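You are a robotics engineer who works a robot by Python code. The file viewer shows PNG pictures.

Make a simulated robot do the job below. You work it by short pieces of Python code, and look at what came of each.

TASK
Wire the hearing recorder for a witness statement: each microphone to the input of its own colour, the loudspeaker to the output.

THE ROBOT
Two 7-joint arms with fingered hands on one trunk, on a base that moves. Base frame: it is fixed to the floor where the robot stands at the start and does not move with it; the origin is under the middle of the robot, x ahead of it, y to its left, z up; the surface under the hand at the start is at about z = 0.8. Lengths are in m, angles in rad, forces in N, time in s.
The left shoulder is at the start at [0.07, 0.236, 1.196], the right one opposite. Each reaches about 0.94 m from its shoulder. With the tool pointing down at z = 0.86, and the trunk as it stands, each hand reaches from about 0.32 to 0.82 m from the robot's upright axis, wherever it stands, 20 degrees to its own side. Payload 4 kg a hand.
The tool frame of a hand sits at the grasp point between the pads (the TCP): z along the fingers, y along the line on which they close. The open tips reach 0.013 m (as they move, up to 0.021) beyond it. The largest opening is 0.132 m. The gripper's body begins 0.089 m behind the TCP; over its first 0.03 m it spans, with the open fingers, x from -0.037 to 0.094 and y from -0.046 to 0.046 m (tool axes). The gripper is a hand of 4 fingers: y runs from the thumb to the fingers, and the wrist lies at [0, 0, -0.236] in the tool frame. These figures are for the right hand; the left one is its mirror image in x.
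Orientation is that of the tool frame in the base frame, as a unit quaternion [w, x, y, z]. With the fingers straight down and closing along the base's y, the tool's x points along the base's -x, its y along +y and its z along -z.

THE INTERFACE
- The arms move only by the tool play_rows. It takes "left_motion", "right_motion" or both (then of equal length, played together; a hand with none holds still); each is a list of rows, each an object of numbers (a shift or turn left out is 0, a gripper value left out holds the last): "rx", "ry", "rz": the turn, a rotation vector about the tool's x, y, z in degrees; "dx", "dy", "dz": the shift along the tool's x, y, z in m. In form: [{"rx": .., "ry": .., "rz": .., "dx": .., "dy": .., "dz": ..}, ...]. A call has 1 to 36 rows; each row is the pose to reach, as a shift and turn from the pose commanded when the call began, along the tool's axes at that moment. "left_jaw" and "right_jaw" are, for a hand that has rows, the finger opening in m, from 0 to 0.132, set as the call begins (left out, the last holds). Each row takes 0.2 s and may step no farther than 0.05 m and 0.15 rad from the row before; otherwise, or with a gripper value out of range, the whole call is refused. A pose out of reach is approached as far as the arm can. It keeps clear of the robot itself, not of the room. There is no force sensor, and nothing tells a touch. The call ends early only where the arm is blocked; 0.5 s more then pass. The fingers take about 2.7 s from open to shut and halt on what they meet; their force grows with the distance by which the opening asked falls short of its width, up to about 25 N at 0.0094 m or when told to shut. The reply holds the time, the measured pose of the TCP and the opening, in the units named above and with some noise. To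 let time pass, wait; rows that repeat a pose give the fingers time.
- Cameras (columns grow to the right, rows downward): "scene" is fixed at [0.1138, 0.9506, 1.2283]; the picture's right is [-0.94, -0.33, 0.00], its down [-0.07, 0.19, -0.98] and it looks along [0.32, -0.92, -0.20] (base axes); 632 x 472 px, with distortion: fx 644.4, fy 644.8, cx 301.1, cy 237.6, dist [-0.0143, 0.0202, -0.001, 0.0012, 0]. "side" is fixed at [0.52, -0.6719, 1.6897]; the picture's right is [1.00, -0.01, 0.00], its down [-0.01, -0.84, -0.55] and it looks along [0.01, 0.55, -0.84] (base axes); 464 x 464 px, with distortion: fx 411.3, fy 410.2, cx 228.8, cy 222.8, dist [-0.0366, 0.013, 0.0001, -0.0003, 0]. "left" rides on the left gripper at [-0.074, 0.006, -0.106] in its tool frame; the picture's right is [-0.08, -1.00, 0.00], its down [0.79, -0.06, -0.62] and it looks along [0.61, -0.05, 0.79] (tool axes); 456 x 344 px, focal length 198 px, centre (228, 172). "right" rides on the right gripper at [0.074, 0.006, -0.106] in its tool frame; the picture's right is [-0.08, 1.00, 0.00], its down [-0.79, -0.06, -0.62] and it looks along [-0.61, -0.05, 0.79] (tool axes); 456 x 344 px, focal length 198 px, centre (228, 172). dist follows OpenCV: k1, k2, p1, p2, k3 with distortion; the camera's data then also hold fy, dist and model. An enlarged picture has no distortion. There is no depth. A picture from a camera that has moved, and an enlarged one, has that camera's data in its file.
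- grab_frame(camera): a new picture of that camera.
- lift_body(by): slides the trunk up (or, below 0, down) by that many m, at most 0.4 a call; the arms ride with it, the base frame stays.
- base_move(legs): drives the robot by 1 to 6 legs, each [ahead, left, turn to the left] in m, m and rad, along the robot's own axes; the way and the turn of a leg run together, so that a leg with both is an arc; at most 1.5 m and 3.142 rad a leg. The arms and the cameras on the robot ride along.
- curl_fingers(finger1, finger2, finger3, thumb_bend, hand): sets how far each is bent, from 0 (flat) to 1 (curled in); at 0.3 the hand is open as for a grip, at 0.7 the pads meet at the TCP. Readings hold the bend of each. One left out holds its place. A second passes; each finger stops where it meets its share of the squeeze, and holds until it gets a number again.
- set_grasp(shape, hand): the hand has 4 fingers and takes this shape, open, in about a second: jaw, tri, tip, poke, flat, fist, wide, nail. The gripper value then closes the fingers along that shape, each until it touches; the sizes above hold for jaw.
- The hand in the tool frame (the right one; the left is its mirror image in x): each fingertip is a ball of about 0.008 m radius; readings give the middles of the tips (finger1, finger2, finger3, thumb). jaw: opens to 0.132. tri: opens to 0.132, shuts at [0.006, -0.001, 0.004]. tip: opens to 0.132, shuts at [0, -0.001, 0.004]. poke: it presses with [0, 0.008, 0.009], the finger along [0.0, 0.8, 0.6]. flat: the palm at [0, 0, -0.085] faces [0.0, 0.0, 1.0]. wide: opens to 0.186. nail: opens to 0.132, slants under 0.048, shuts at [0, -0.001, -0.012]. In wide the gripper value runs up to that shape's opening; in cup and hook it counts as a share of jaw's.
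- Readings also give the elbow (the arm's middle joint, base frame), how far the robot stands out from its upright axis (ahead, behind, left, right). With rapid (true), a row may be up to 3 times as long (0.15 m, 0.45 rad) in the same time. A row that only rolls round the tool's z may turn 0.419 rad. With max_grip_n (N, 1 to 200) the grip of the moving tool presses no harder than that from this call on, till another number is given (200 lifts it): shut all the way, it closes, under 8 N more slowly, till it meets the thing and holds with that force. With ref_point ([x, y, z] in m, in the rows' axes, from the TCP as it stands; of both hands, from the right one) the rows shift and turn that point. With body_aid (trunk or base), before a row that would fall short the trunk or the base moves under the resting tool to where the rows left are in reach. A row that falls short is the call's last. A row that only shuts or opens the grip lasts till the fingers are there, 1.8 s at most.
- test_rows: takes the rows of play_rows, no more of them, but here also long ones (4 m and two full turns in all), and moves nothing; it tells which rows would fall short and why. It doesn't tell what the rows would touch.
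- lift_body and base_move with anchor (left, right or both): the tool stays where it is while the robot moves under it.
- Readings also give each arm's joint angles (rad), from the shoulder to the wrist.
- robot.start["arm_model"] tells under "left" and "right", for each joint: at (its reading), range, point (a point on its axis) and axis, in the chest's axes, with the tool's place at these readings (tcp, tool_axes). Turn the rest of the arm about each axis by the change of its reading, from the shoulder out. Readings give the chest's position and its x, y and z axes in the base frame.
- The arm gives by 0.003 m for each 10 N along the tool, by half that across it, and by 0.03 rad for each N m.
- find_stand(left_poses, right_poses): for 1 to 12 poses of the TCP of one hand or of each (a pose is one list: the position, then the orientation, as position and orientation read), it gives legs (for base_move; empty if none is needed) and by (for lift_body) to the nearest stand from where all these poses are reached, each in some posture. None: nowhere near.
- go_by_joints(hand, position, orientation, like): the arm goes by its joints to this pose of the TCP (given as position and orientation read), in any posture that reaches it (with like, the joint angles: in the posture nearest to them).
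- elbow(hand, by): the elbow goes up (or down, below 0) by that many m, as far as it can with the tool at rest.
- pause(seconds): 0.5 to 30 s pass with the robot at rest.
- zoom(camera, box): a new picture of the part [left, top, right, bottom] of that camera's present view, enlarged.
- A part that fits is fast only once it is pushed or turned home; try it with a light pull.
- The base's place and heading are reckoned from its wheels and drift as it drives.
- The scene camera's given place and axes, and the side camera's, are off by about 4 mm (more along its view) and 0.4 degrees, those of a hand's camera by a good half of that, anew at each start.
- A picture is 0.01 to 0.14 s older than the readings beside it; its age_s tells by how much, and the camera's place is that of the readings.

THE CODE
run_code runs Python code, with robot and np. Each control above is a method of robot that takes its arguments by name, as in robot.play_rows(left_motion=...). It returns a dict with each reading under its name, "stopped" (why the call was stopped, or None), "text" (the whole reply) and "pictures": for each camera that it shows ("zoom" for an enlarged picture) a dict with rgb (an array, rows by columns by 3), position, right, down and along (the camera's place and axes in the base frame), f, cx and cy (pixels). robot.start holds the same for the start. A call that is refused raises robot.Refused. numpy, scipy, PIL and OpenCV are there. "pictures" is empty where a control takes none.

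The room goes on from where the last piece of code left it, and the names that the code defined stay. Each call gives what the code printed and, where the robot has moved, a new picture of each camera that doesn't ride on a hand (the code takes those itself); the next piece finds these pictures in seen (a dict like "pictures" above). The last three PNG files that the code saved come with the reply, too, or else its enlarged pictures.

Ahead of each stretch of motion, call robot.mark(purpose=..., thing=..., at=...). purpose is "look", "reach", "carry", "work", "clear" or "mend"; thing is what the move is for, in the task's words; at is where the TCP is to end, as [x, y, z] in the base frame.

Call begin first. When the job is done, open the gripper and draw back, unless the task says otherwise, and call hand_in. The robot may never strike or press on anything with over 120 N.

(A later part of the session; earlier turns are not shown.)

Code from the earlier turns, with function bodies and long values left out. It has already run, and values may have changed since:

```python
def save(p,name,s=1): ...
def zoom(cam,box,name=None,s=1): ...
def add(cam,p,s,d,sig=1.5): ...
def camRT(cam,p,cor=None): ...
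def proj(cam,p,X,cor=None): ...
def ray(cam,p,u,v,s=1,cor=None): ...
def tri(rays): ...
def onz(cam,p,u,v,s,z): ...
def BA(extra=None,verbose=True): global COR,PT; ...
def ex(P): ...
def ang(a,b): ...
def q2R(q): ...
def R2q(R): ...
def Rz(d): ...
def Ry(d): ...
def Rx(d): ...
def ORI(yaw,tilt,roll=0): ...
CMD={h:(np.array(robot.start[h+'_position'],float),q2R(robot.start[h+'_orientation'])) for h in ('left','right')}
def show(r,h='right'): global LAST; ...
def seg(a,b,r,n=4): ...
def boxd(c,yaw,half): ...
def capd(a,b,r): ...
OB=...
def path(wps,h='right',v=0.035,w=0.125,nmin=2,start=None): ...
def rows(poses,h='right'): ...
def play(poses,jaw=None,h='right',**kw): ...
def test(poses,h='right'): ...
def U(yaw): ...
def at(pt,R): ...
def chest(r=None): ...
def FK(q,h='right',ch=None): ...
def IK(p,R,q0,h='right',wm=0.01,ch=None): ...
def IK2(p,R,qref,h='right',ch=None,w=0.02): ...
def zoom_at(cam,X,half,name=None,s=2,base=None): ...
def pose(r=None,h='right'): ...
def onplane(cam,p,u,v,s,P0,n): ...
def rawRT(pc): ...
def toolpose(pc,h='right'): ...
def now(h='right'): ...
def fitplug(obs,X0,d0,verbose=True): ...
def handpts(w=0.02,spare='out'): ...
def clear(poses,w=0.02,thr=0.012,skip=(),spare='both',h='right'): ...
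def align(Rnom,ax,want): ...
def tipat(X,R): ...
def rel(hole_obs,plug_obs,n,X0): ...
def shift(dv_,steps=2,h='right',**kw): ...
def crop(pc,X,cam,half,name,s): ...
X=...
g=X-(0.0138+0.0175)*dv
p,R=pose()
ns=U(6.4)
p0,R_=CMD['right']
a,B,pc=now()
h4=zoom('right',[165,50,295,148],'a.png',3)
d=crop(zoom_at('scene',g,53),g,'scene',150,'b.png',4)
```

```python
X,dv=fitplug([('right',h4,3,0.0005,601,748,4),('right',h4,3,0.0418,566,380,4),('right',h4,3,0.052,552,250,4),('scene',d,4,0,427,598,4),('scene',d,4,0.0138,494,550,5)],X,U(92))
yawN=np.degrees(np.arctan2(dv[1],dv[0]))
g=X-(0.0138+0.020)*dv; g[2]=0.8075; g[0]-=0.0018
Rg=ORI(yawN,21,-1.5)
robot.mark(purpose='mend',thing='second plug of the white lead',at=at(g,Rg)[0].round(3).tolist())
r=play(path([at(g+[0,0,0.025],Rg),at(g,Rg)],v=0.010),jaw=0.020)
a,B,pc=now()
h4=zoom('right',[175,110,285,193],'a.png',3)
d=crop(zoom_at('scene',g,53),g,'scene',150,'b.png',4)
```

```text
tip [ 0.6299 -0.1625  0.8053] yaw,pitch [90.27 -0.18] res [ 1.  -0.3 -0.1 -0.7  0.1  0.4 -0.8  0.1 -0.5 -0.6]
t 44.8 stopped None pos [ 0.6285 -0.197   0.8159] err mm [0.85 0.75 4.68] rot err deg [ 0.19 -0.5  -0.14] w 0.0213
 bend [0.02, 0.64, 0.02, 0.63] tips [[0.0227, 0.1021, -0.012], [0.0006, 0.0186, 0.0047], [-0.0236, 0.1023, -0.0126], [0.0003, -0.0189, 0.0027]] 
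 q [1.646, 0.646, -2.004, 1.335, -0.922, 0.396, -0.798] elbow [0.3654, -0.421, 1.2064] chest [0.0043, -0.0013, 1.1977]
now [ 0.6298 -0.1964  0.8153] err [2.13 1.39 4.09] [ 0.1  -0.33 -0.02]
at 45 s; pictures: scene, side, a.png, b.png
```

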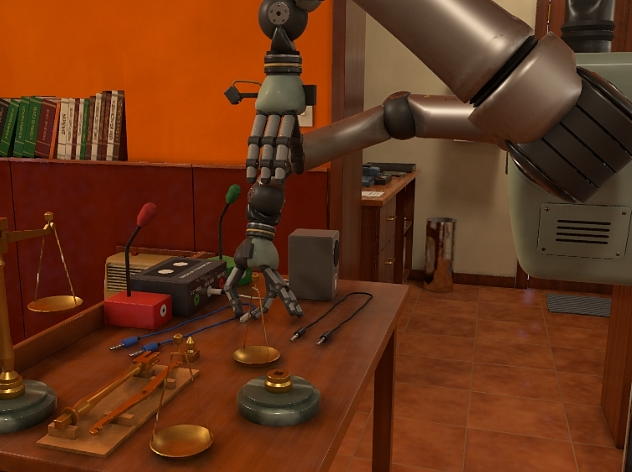

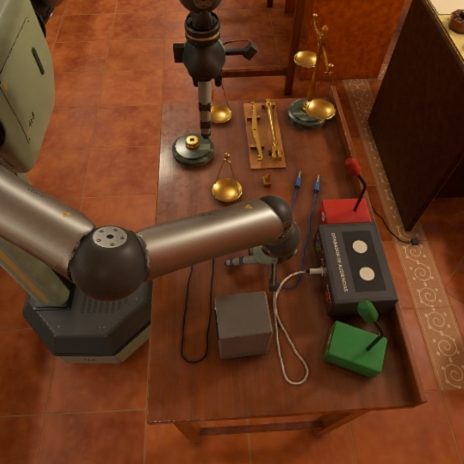

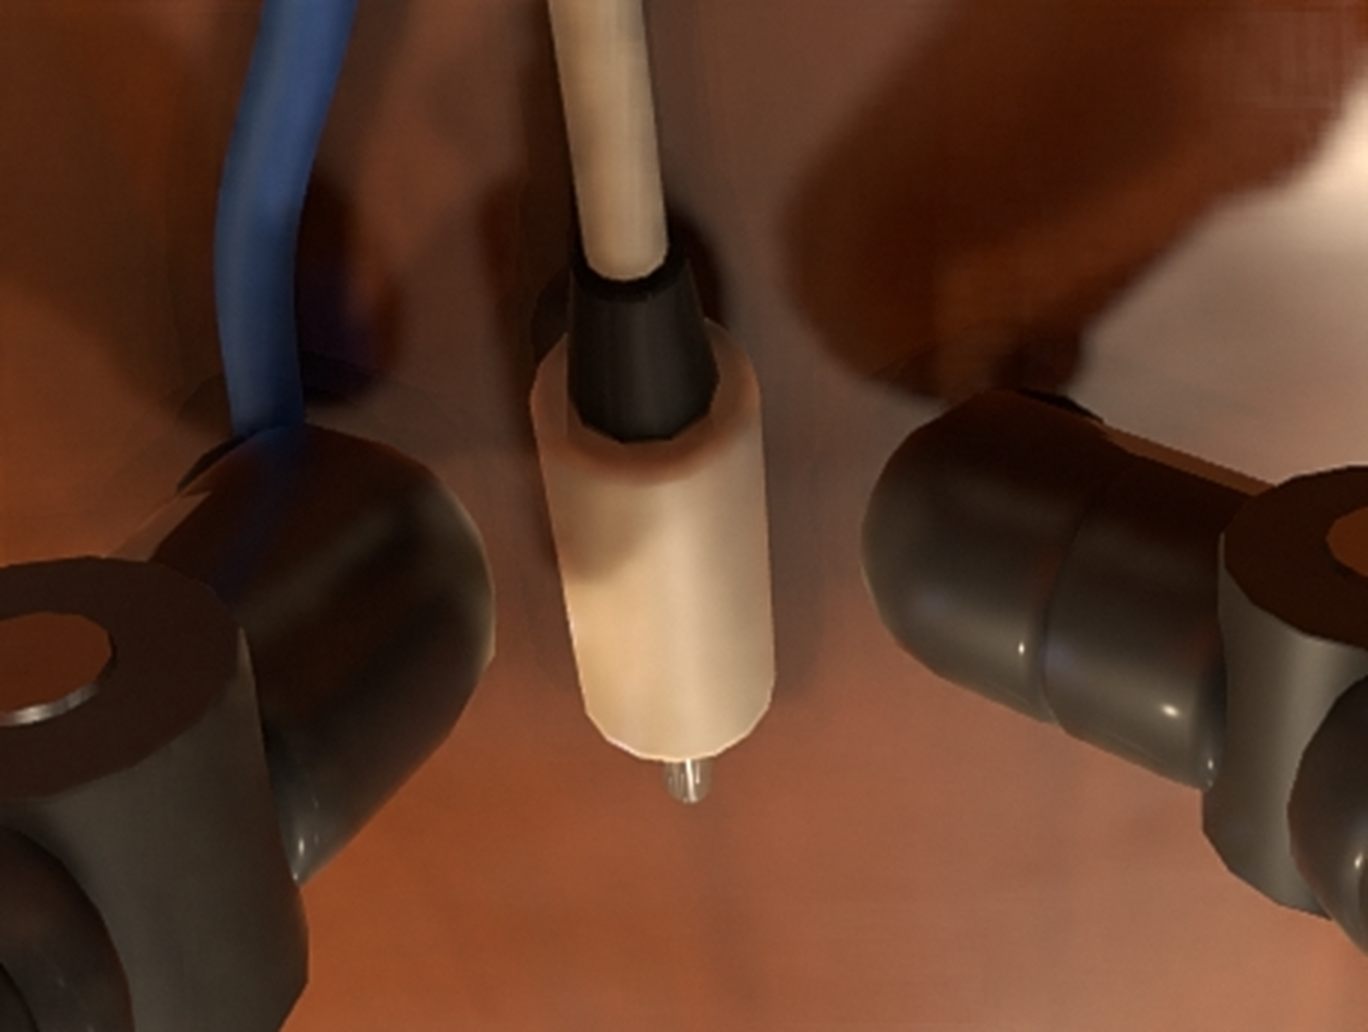

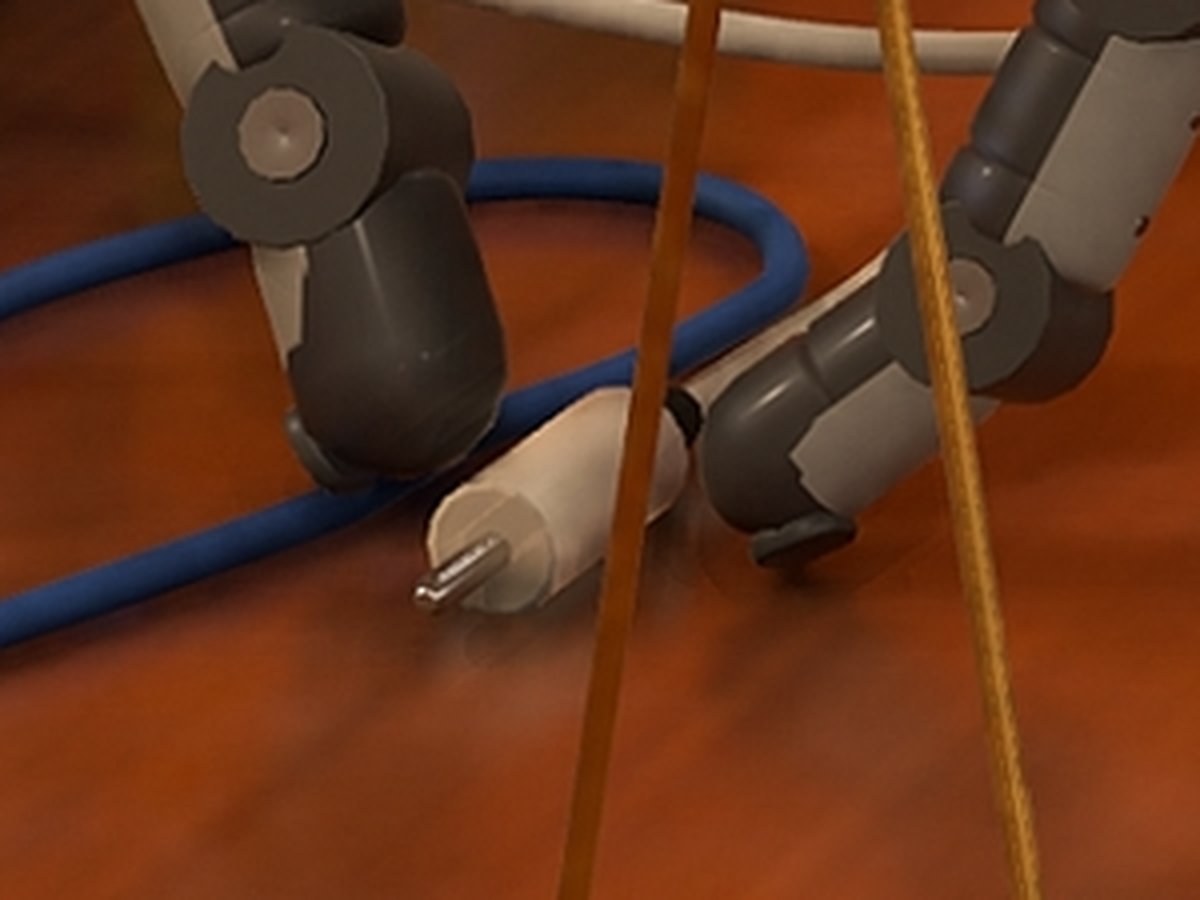

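```python
Rg=ORI(yawN,21,1.5); g2=g+[-0.001,0,-0.0003]
r=play(path([at(g2,Rg)],nmin=3),jaw=0.0125,max_grip_n=7)
a,B,pc=now()
h4=zoom('right',[175,110,285,193],'a.png',3)
d=crop(zoom_at('scene',g,53),g,'scene',150,'b.png',4)
```

```text
t 45.9 stopped None pos [ 0.6312 -0.197   0.8164] err mm [4.36 0.75 5.45] rot err deg [ 0.27 -0.97 -0.01] w 0.0151
 bend [0.06, 0.71, 0.07, 0.65] tips [[0.0229, 0.0983, -0.008], [-0.0003, 0.0071, 0.002], [-0.0231, 0.0984, -0.0079], [0.0007, -0.0171, 0.0033]] 
 q [1.648, 0.604, -2.016, 1.262, -0.955, 0.464, -0.817] elbow [0.3742, -0.4081, 1.2054] chest [0.0047, -0.001, 1.1975]
now [ 0.6322 -0.1971  0.8145] err [5.32 0.63 3.56] [ 0.29 -0.79  0.24]
at 46 s; pictures: scene, side, a.png, b.png
```

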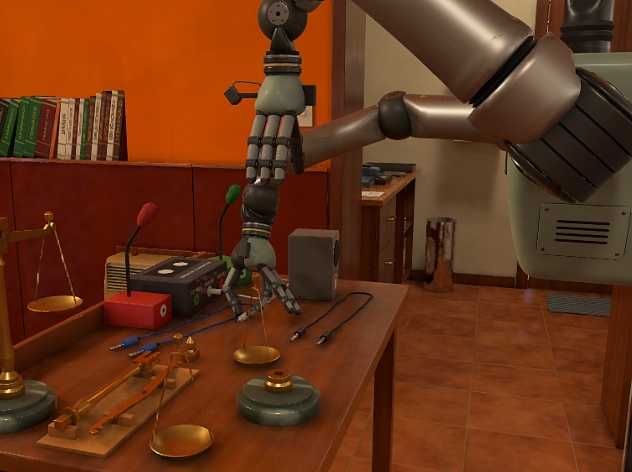

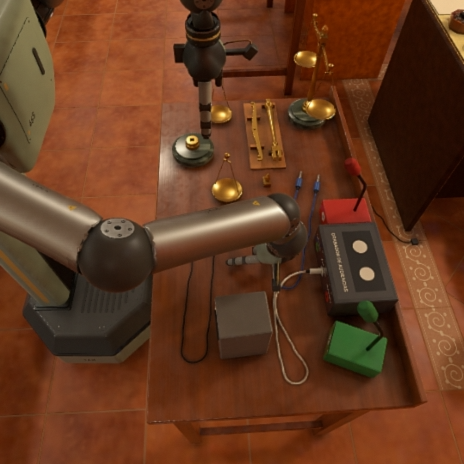

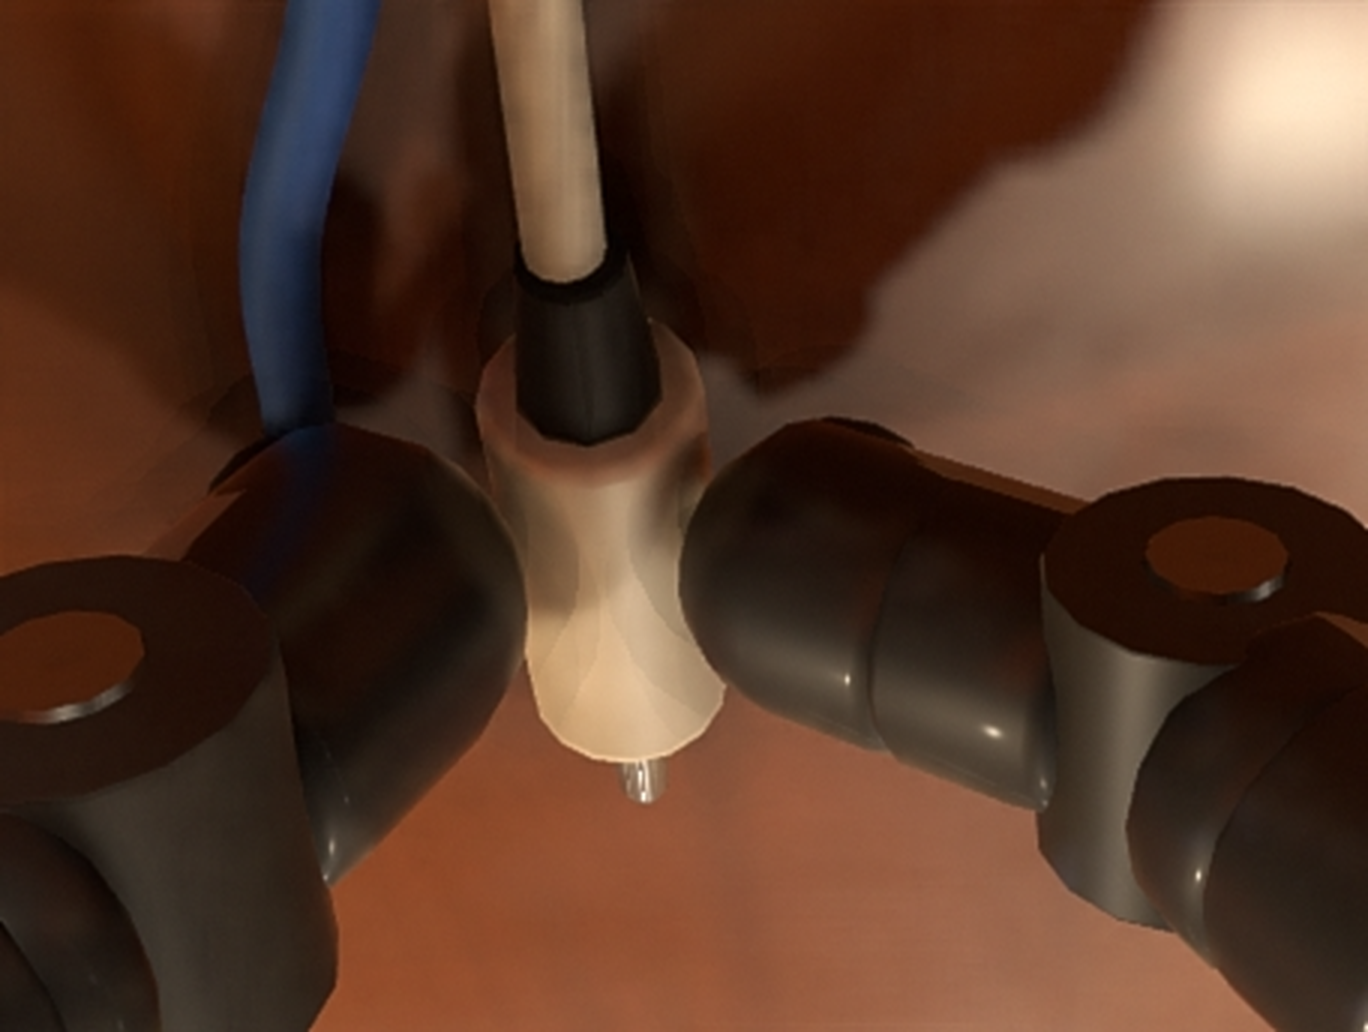

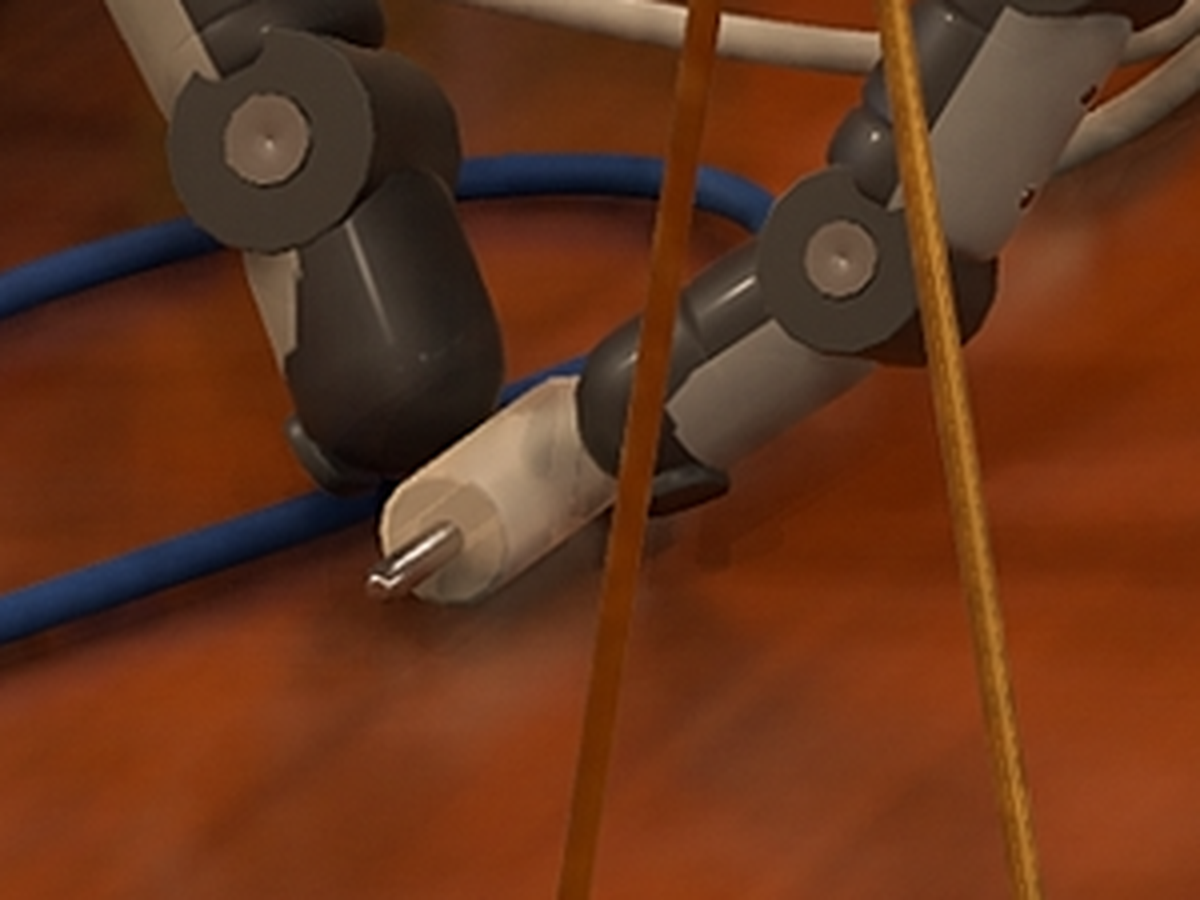

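```python
Rg=ORI(yawN,21,-1.0)
gx=lambda dx,z:at([g[0]+dx,g[1],z],Rg)
r=play([gx(0.001,0.812),gx(0.0,0.816),gx(-0.004,0.816),gx(-0.008,0.8135),gx(-0.010,0.8105),gx(-0.010,0.8087)],jaw=0.020)
a,B,pc=now()
h4=zoom('right',[175,110,285,193],'a.png',3)
d=crop(zoom_at('scene',g,53),g,'scene',150,'b.png',4)
```

```text
t 47.8 stopped None pos [ 0.6181 -0.1984  0.8161] err mm [ 0.42 -0.65  3.67] rot err deg [-0.05  0.03  0.05] w 0.0211
 bend [0.0, 0.64, 0.02, 0.63] tips [[0.0235, 0.1029, -0.0118], [-0.0003, 0.0178, 0.0053], [-0.0229, 0.1019, -0.0111], [0.0002, -0.0203, 0.0035]] 
 q [1.648, 0.661, -1.998, 1.367, -0.937, 0.391, -0.791] elbow [0.3638, -0.4274, 1.2067] chest [0.0044, -0.0012, 1.1976]
now [ 0.619  -0.1976  0.8153] err [1.3  0.15 2.91] [-0.03  0.04  0.2 ]
at 48 s; pictures: scene, side, a.png, b.png
```

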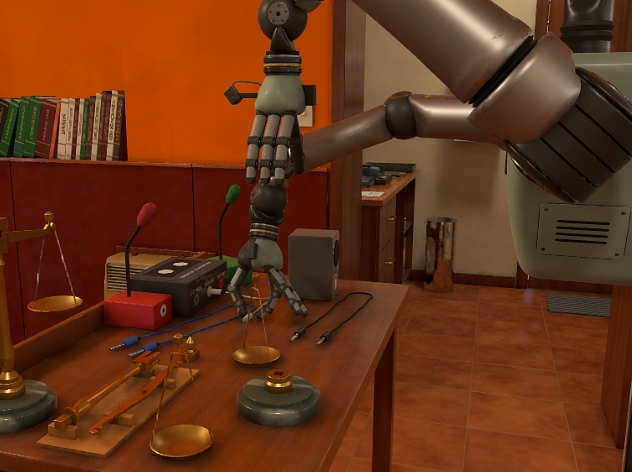

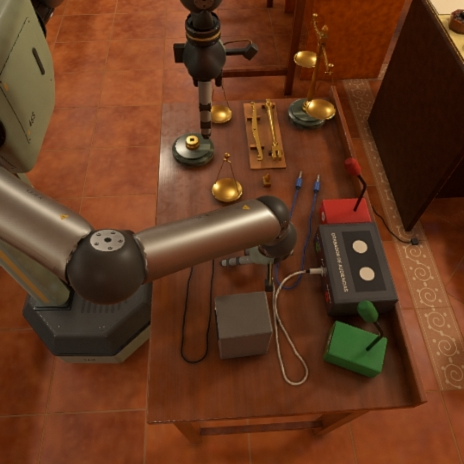

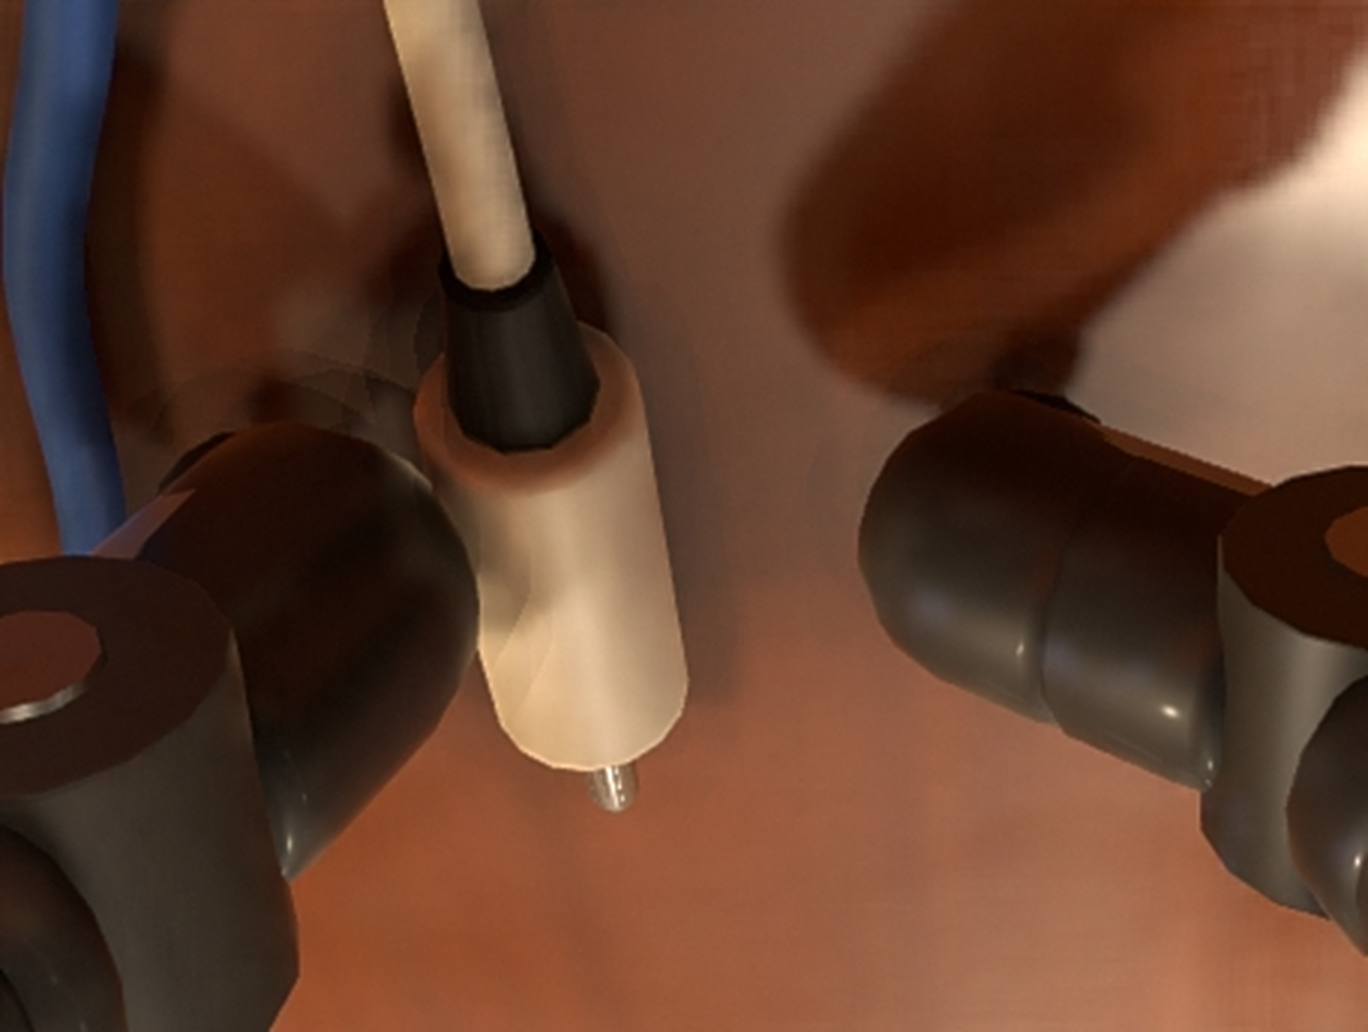

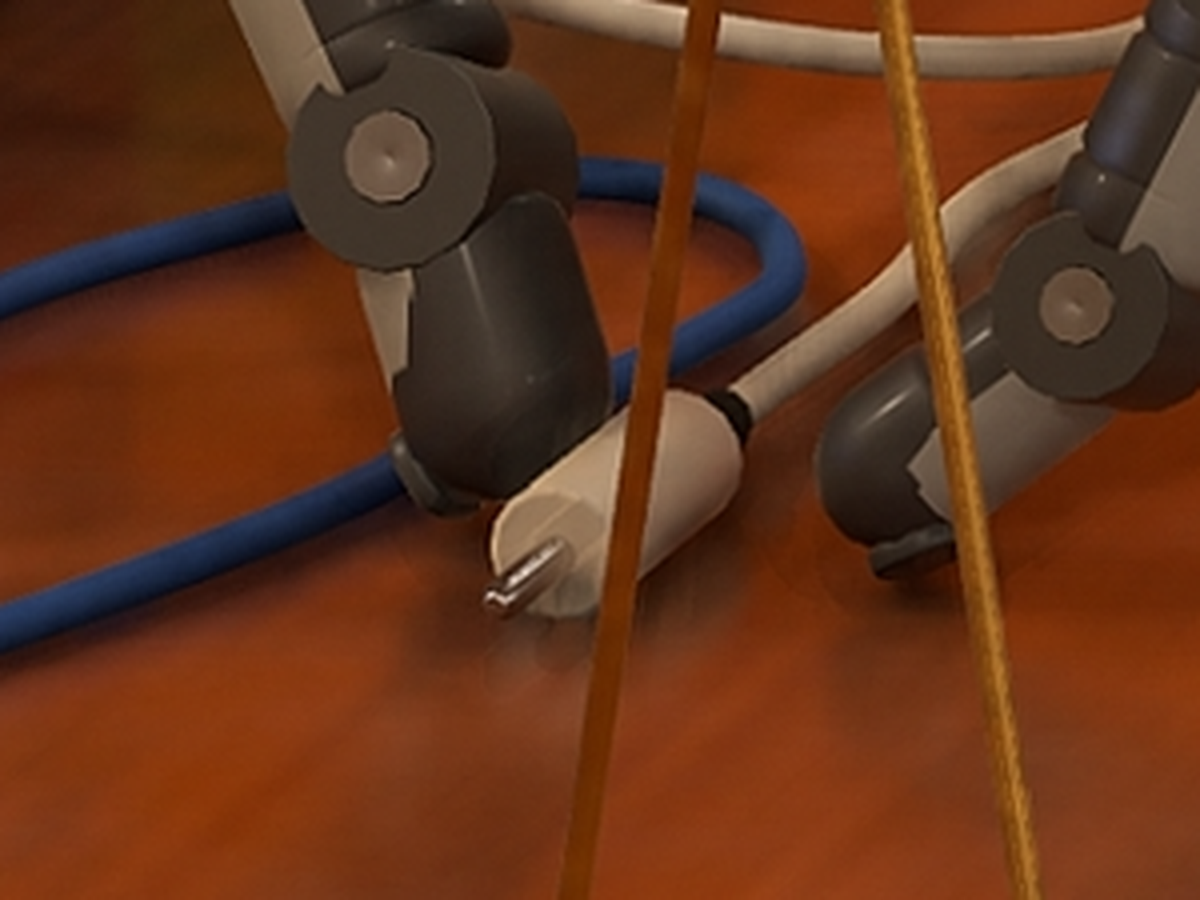

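```python
r=play([gx(-0.0095,0.8092)]*2,jaw=0.0,max_grip_n=7)
a,B,pc=now()
h4=zoom('right',[175,110,285,193],'a.png',3)
d=crop(zoom_at('scene',g,53),g,'scene',150,'b.png',4)
```

```text
t 48.7 stopped None pos [ 0.618  -0.1983  0.8159] err mm [-0.18 -0.55  2.97] rot err deg [-0.05  0.03  0.05] w 0.0157
 bend [0.0, 0.68, 0.02, 0.63] tips [[0.0235, 0.1029, -0.0118], [0.001, 0.0107, 0.0055], [-0.0229, 0.1019, -0.0111], [0.0002, -0.0203, 0.0035]] 
 q [1.649, 0.663, -1.998, 1.37, -0.939, 0.389, -0.791] elbow [0.3599, -0.4256, 1.2076] chest [0.0046, -0.0013, 1.1974]
now [ 0.6188 -0.1975  0.8151] err [0.58 0.23 2.18] [-0.04  0.04  0.21]
at 49 s; pictures: scene, side, a.png, b.png
```

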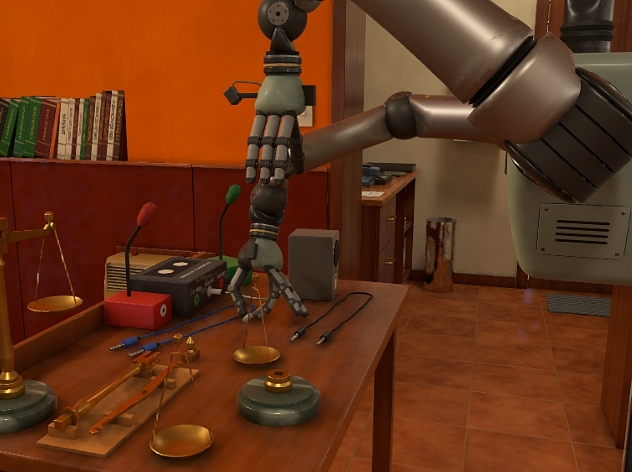

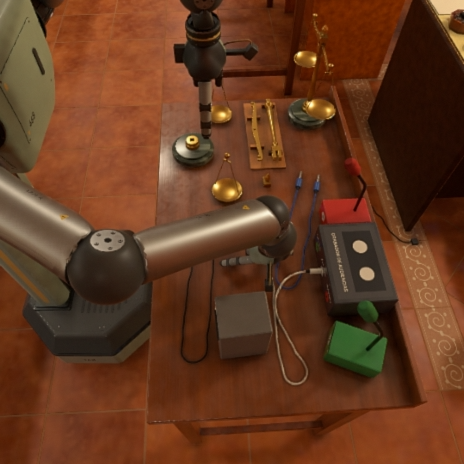

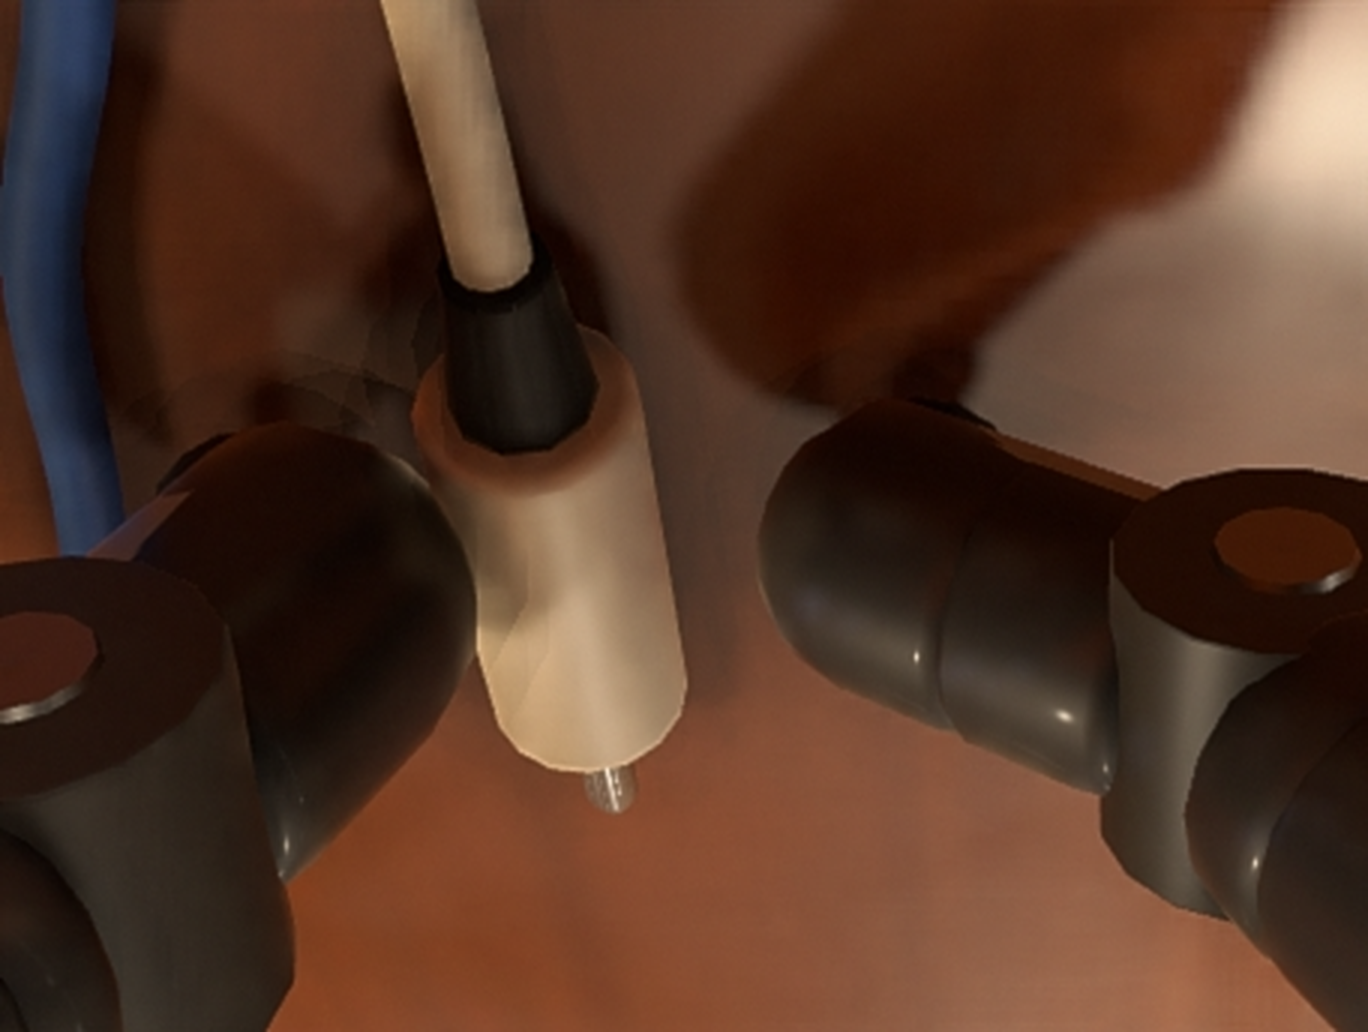

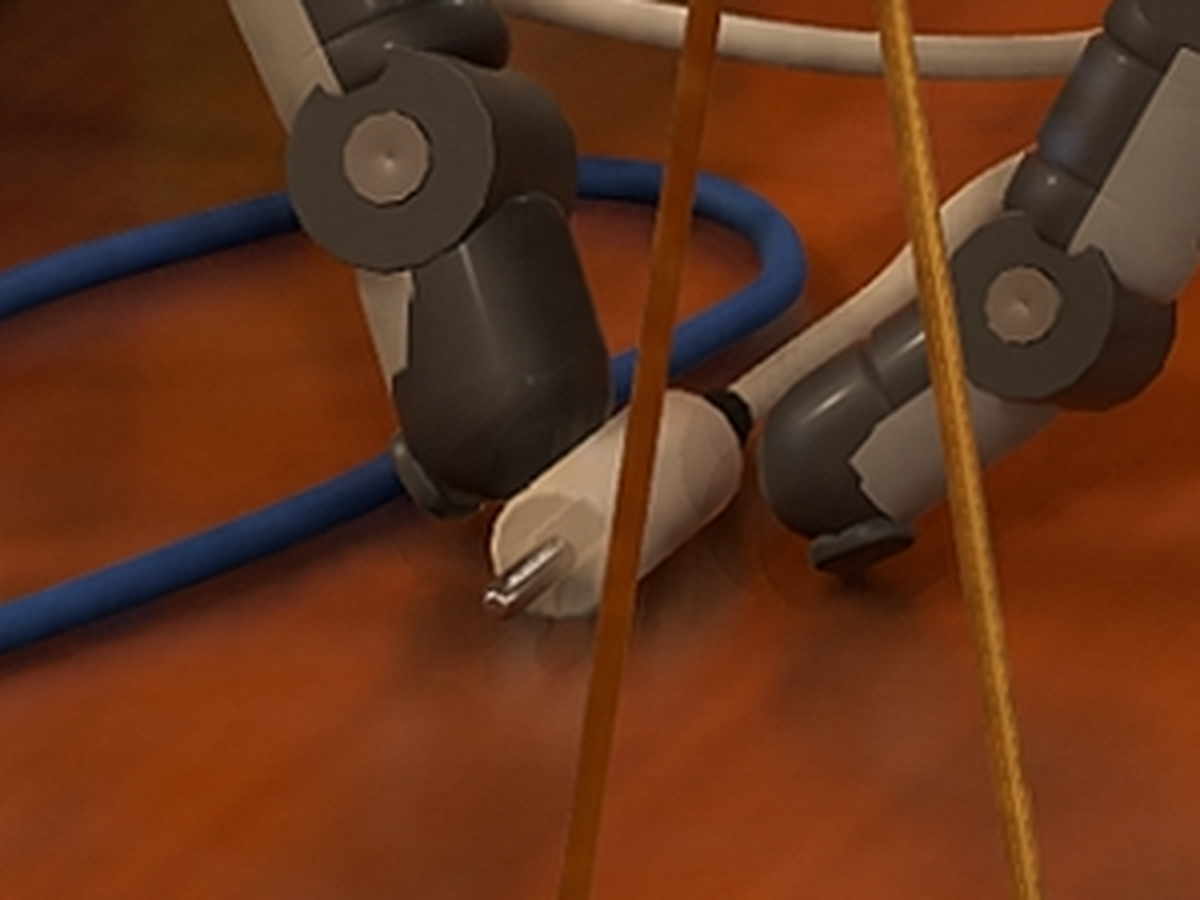

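```python
r=play([CMD['right']]*5,jaw=0.0,max_grip_n=8)
a,B,pc=now()
h4=zoom('right',[175,110,285,193],'a.png',3)
d=crop(zoom_at('scene',g,53),g,'scene',150,'b.png',4)
```

```text
t 50.1 stopped None pos [ 0.6199 -0.197   0.8144] err mm [1.72 0.75 1.47] rot err deg [-0.07 -0.27 -0.09] w 0.0088
 bend [0.14, 0.72, 0.14, 0.64] tips [[0.023, 0.0909, -0.0031], [-0.0008, 0.0045, 0.0043], [-0.0235, 0.0898, -0.0038], [0.0007, -0.0191, 0.0024]] 
 q [1.648, 0.663, -1.998, 1.368, -0.935, 0.387, -0.791] elbow [0.3599, -0.4256, 1.2076] chest [0.0049, -0.0013, 1.1975]
now [ 0.6195 -0.1964  0.815 ] err [1.29 1.36 2.07] [-0.01 -0.17  0.18]
at 50 s; pictures: scene, side, a.png, b.png
```

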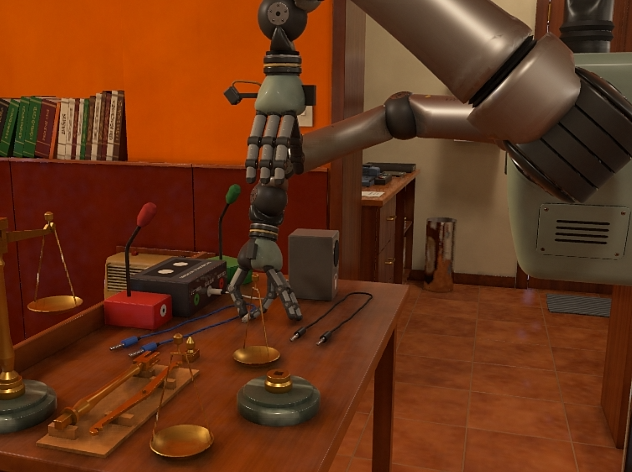

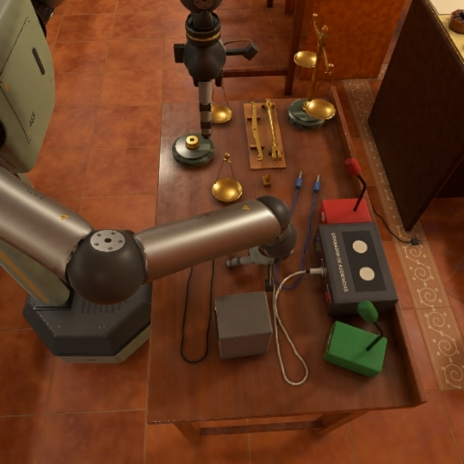

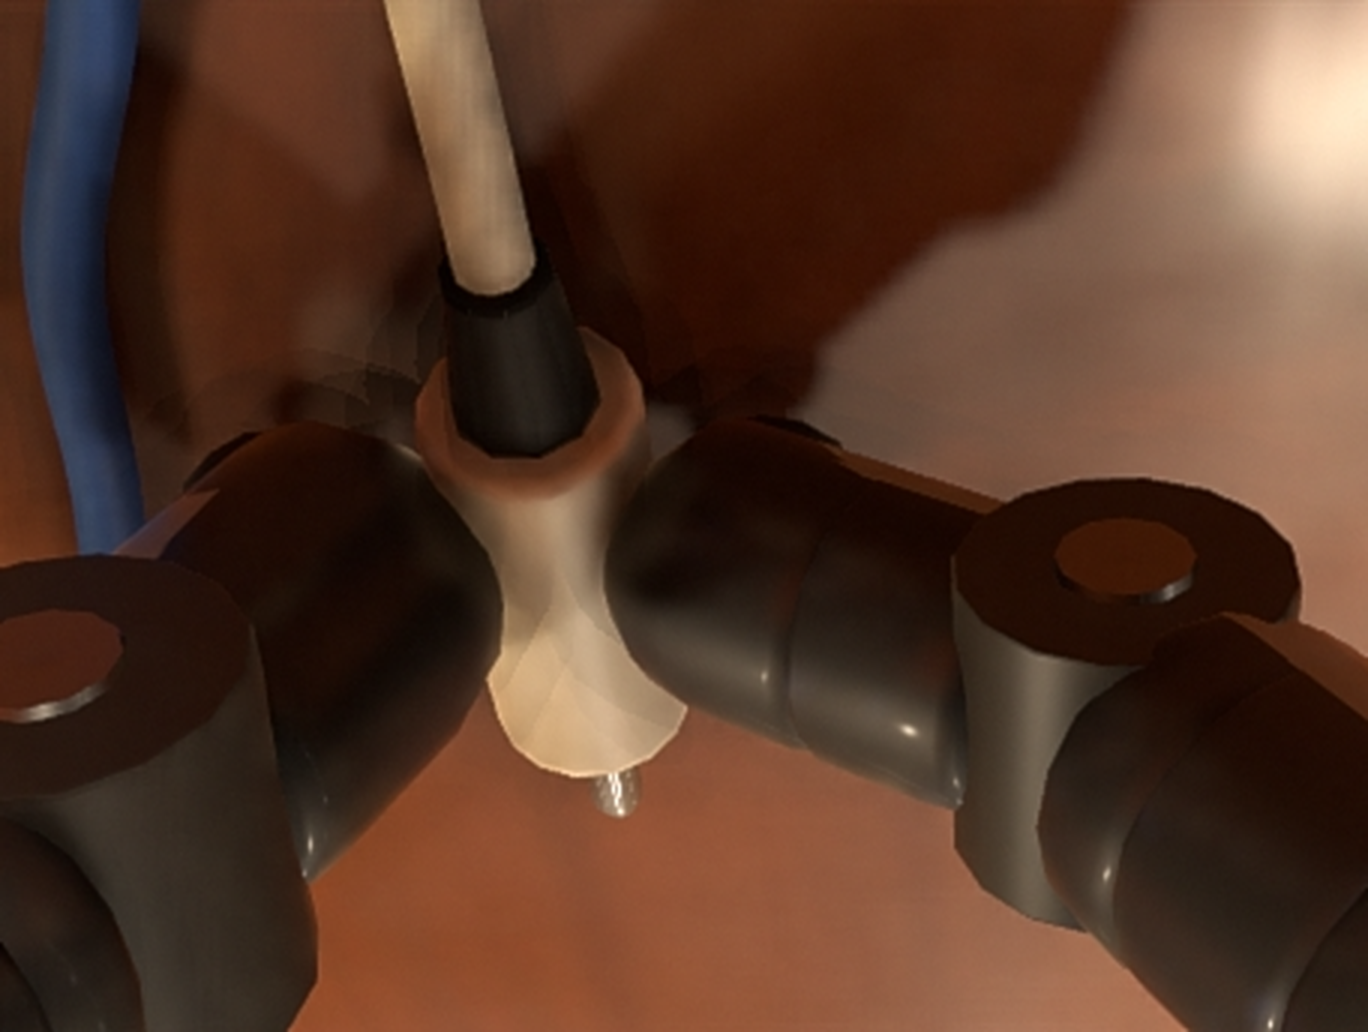

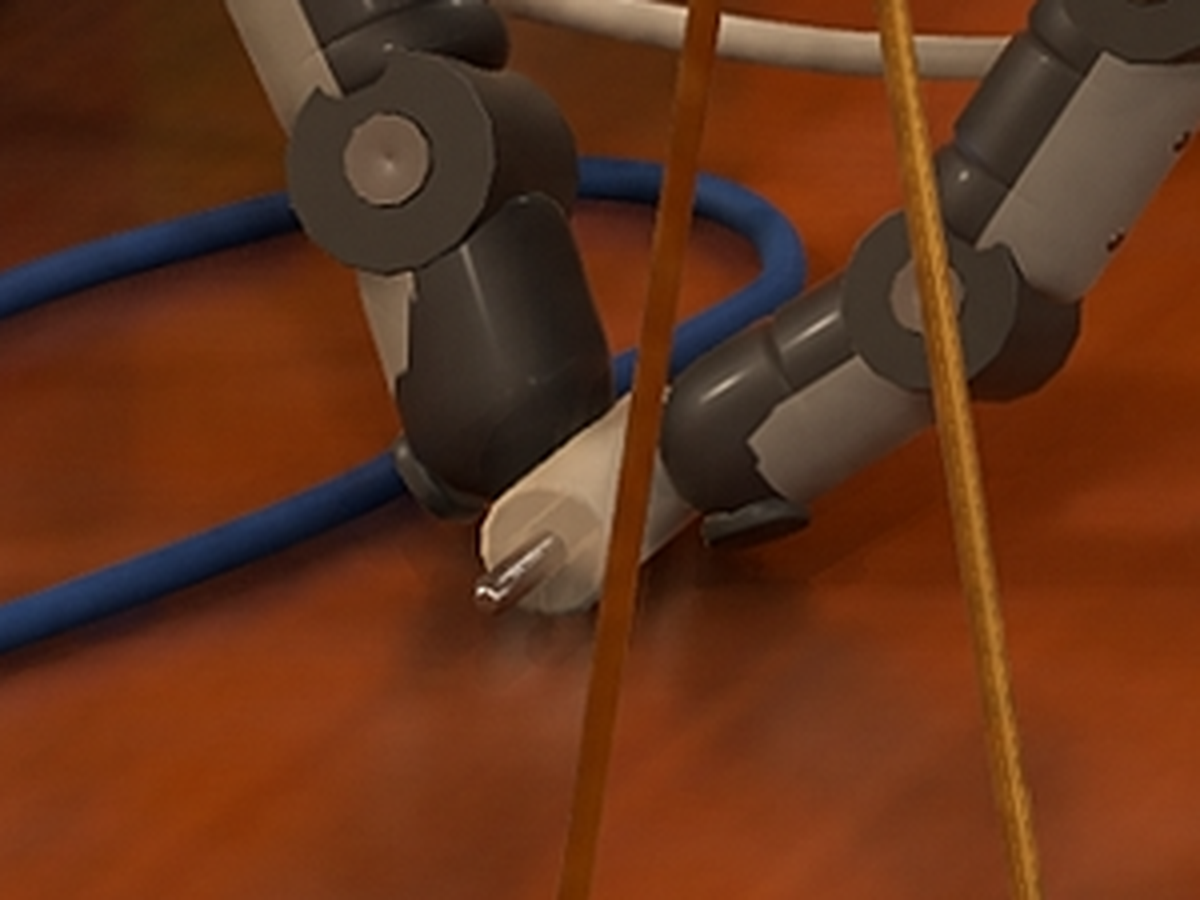

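```python
robot.mark(purpose='carry',thing='white plug to the loudspeaker',at=(PT['sp']-0.045*ns).round(3).tolist())
p0,R_=CMD['right']
r=play([(p0+[0,0,z],R_) for z in (0.004,0.009,0.016,0.024,0.031)])
a,B,pc=now()
h4=zoom('right',[165,110,275,193],'a.png',3)
d=crop(zoom_at('scene',a,53),a,'scene',150,'b.png',4)
```

```text
t 51.6 stopped None pos [ 0.6192 -0.1985  0.8441] err mm [ 1.02 -0.75  0.17] rot err deg [-0.07  0.05 -0.03] w 0.0
 bend [0.01, 0.71, 0.02, 0.69] tips [[0.0227, 0.1013, -0.0117], [0.0001, 0.0038, 0.0055], [-0.0232, 0.1014, -0.0118], [0.0002, -0.0115, 0.0046]] 
 q [1.698, 0.677, -1.981, 1.398, -0.988, 0.407, -0.778] elbow [0.359, -0.4303, 1.221] chest [0.0051, -0.0014, 1.1974]
now [ 0.6195 -0.198   0.8423] err [ 1.33 -0.26 -1.6 ] [-0.02  0.18  0.13]
at 52 s; pictures: scene, side, a.png, b.png
```

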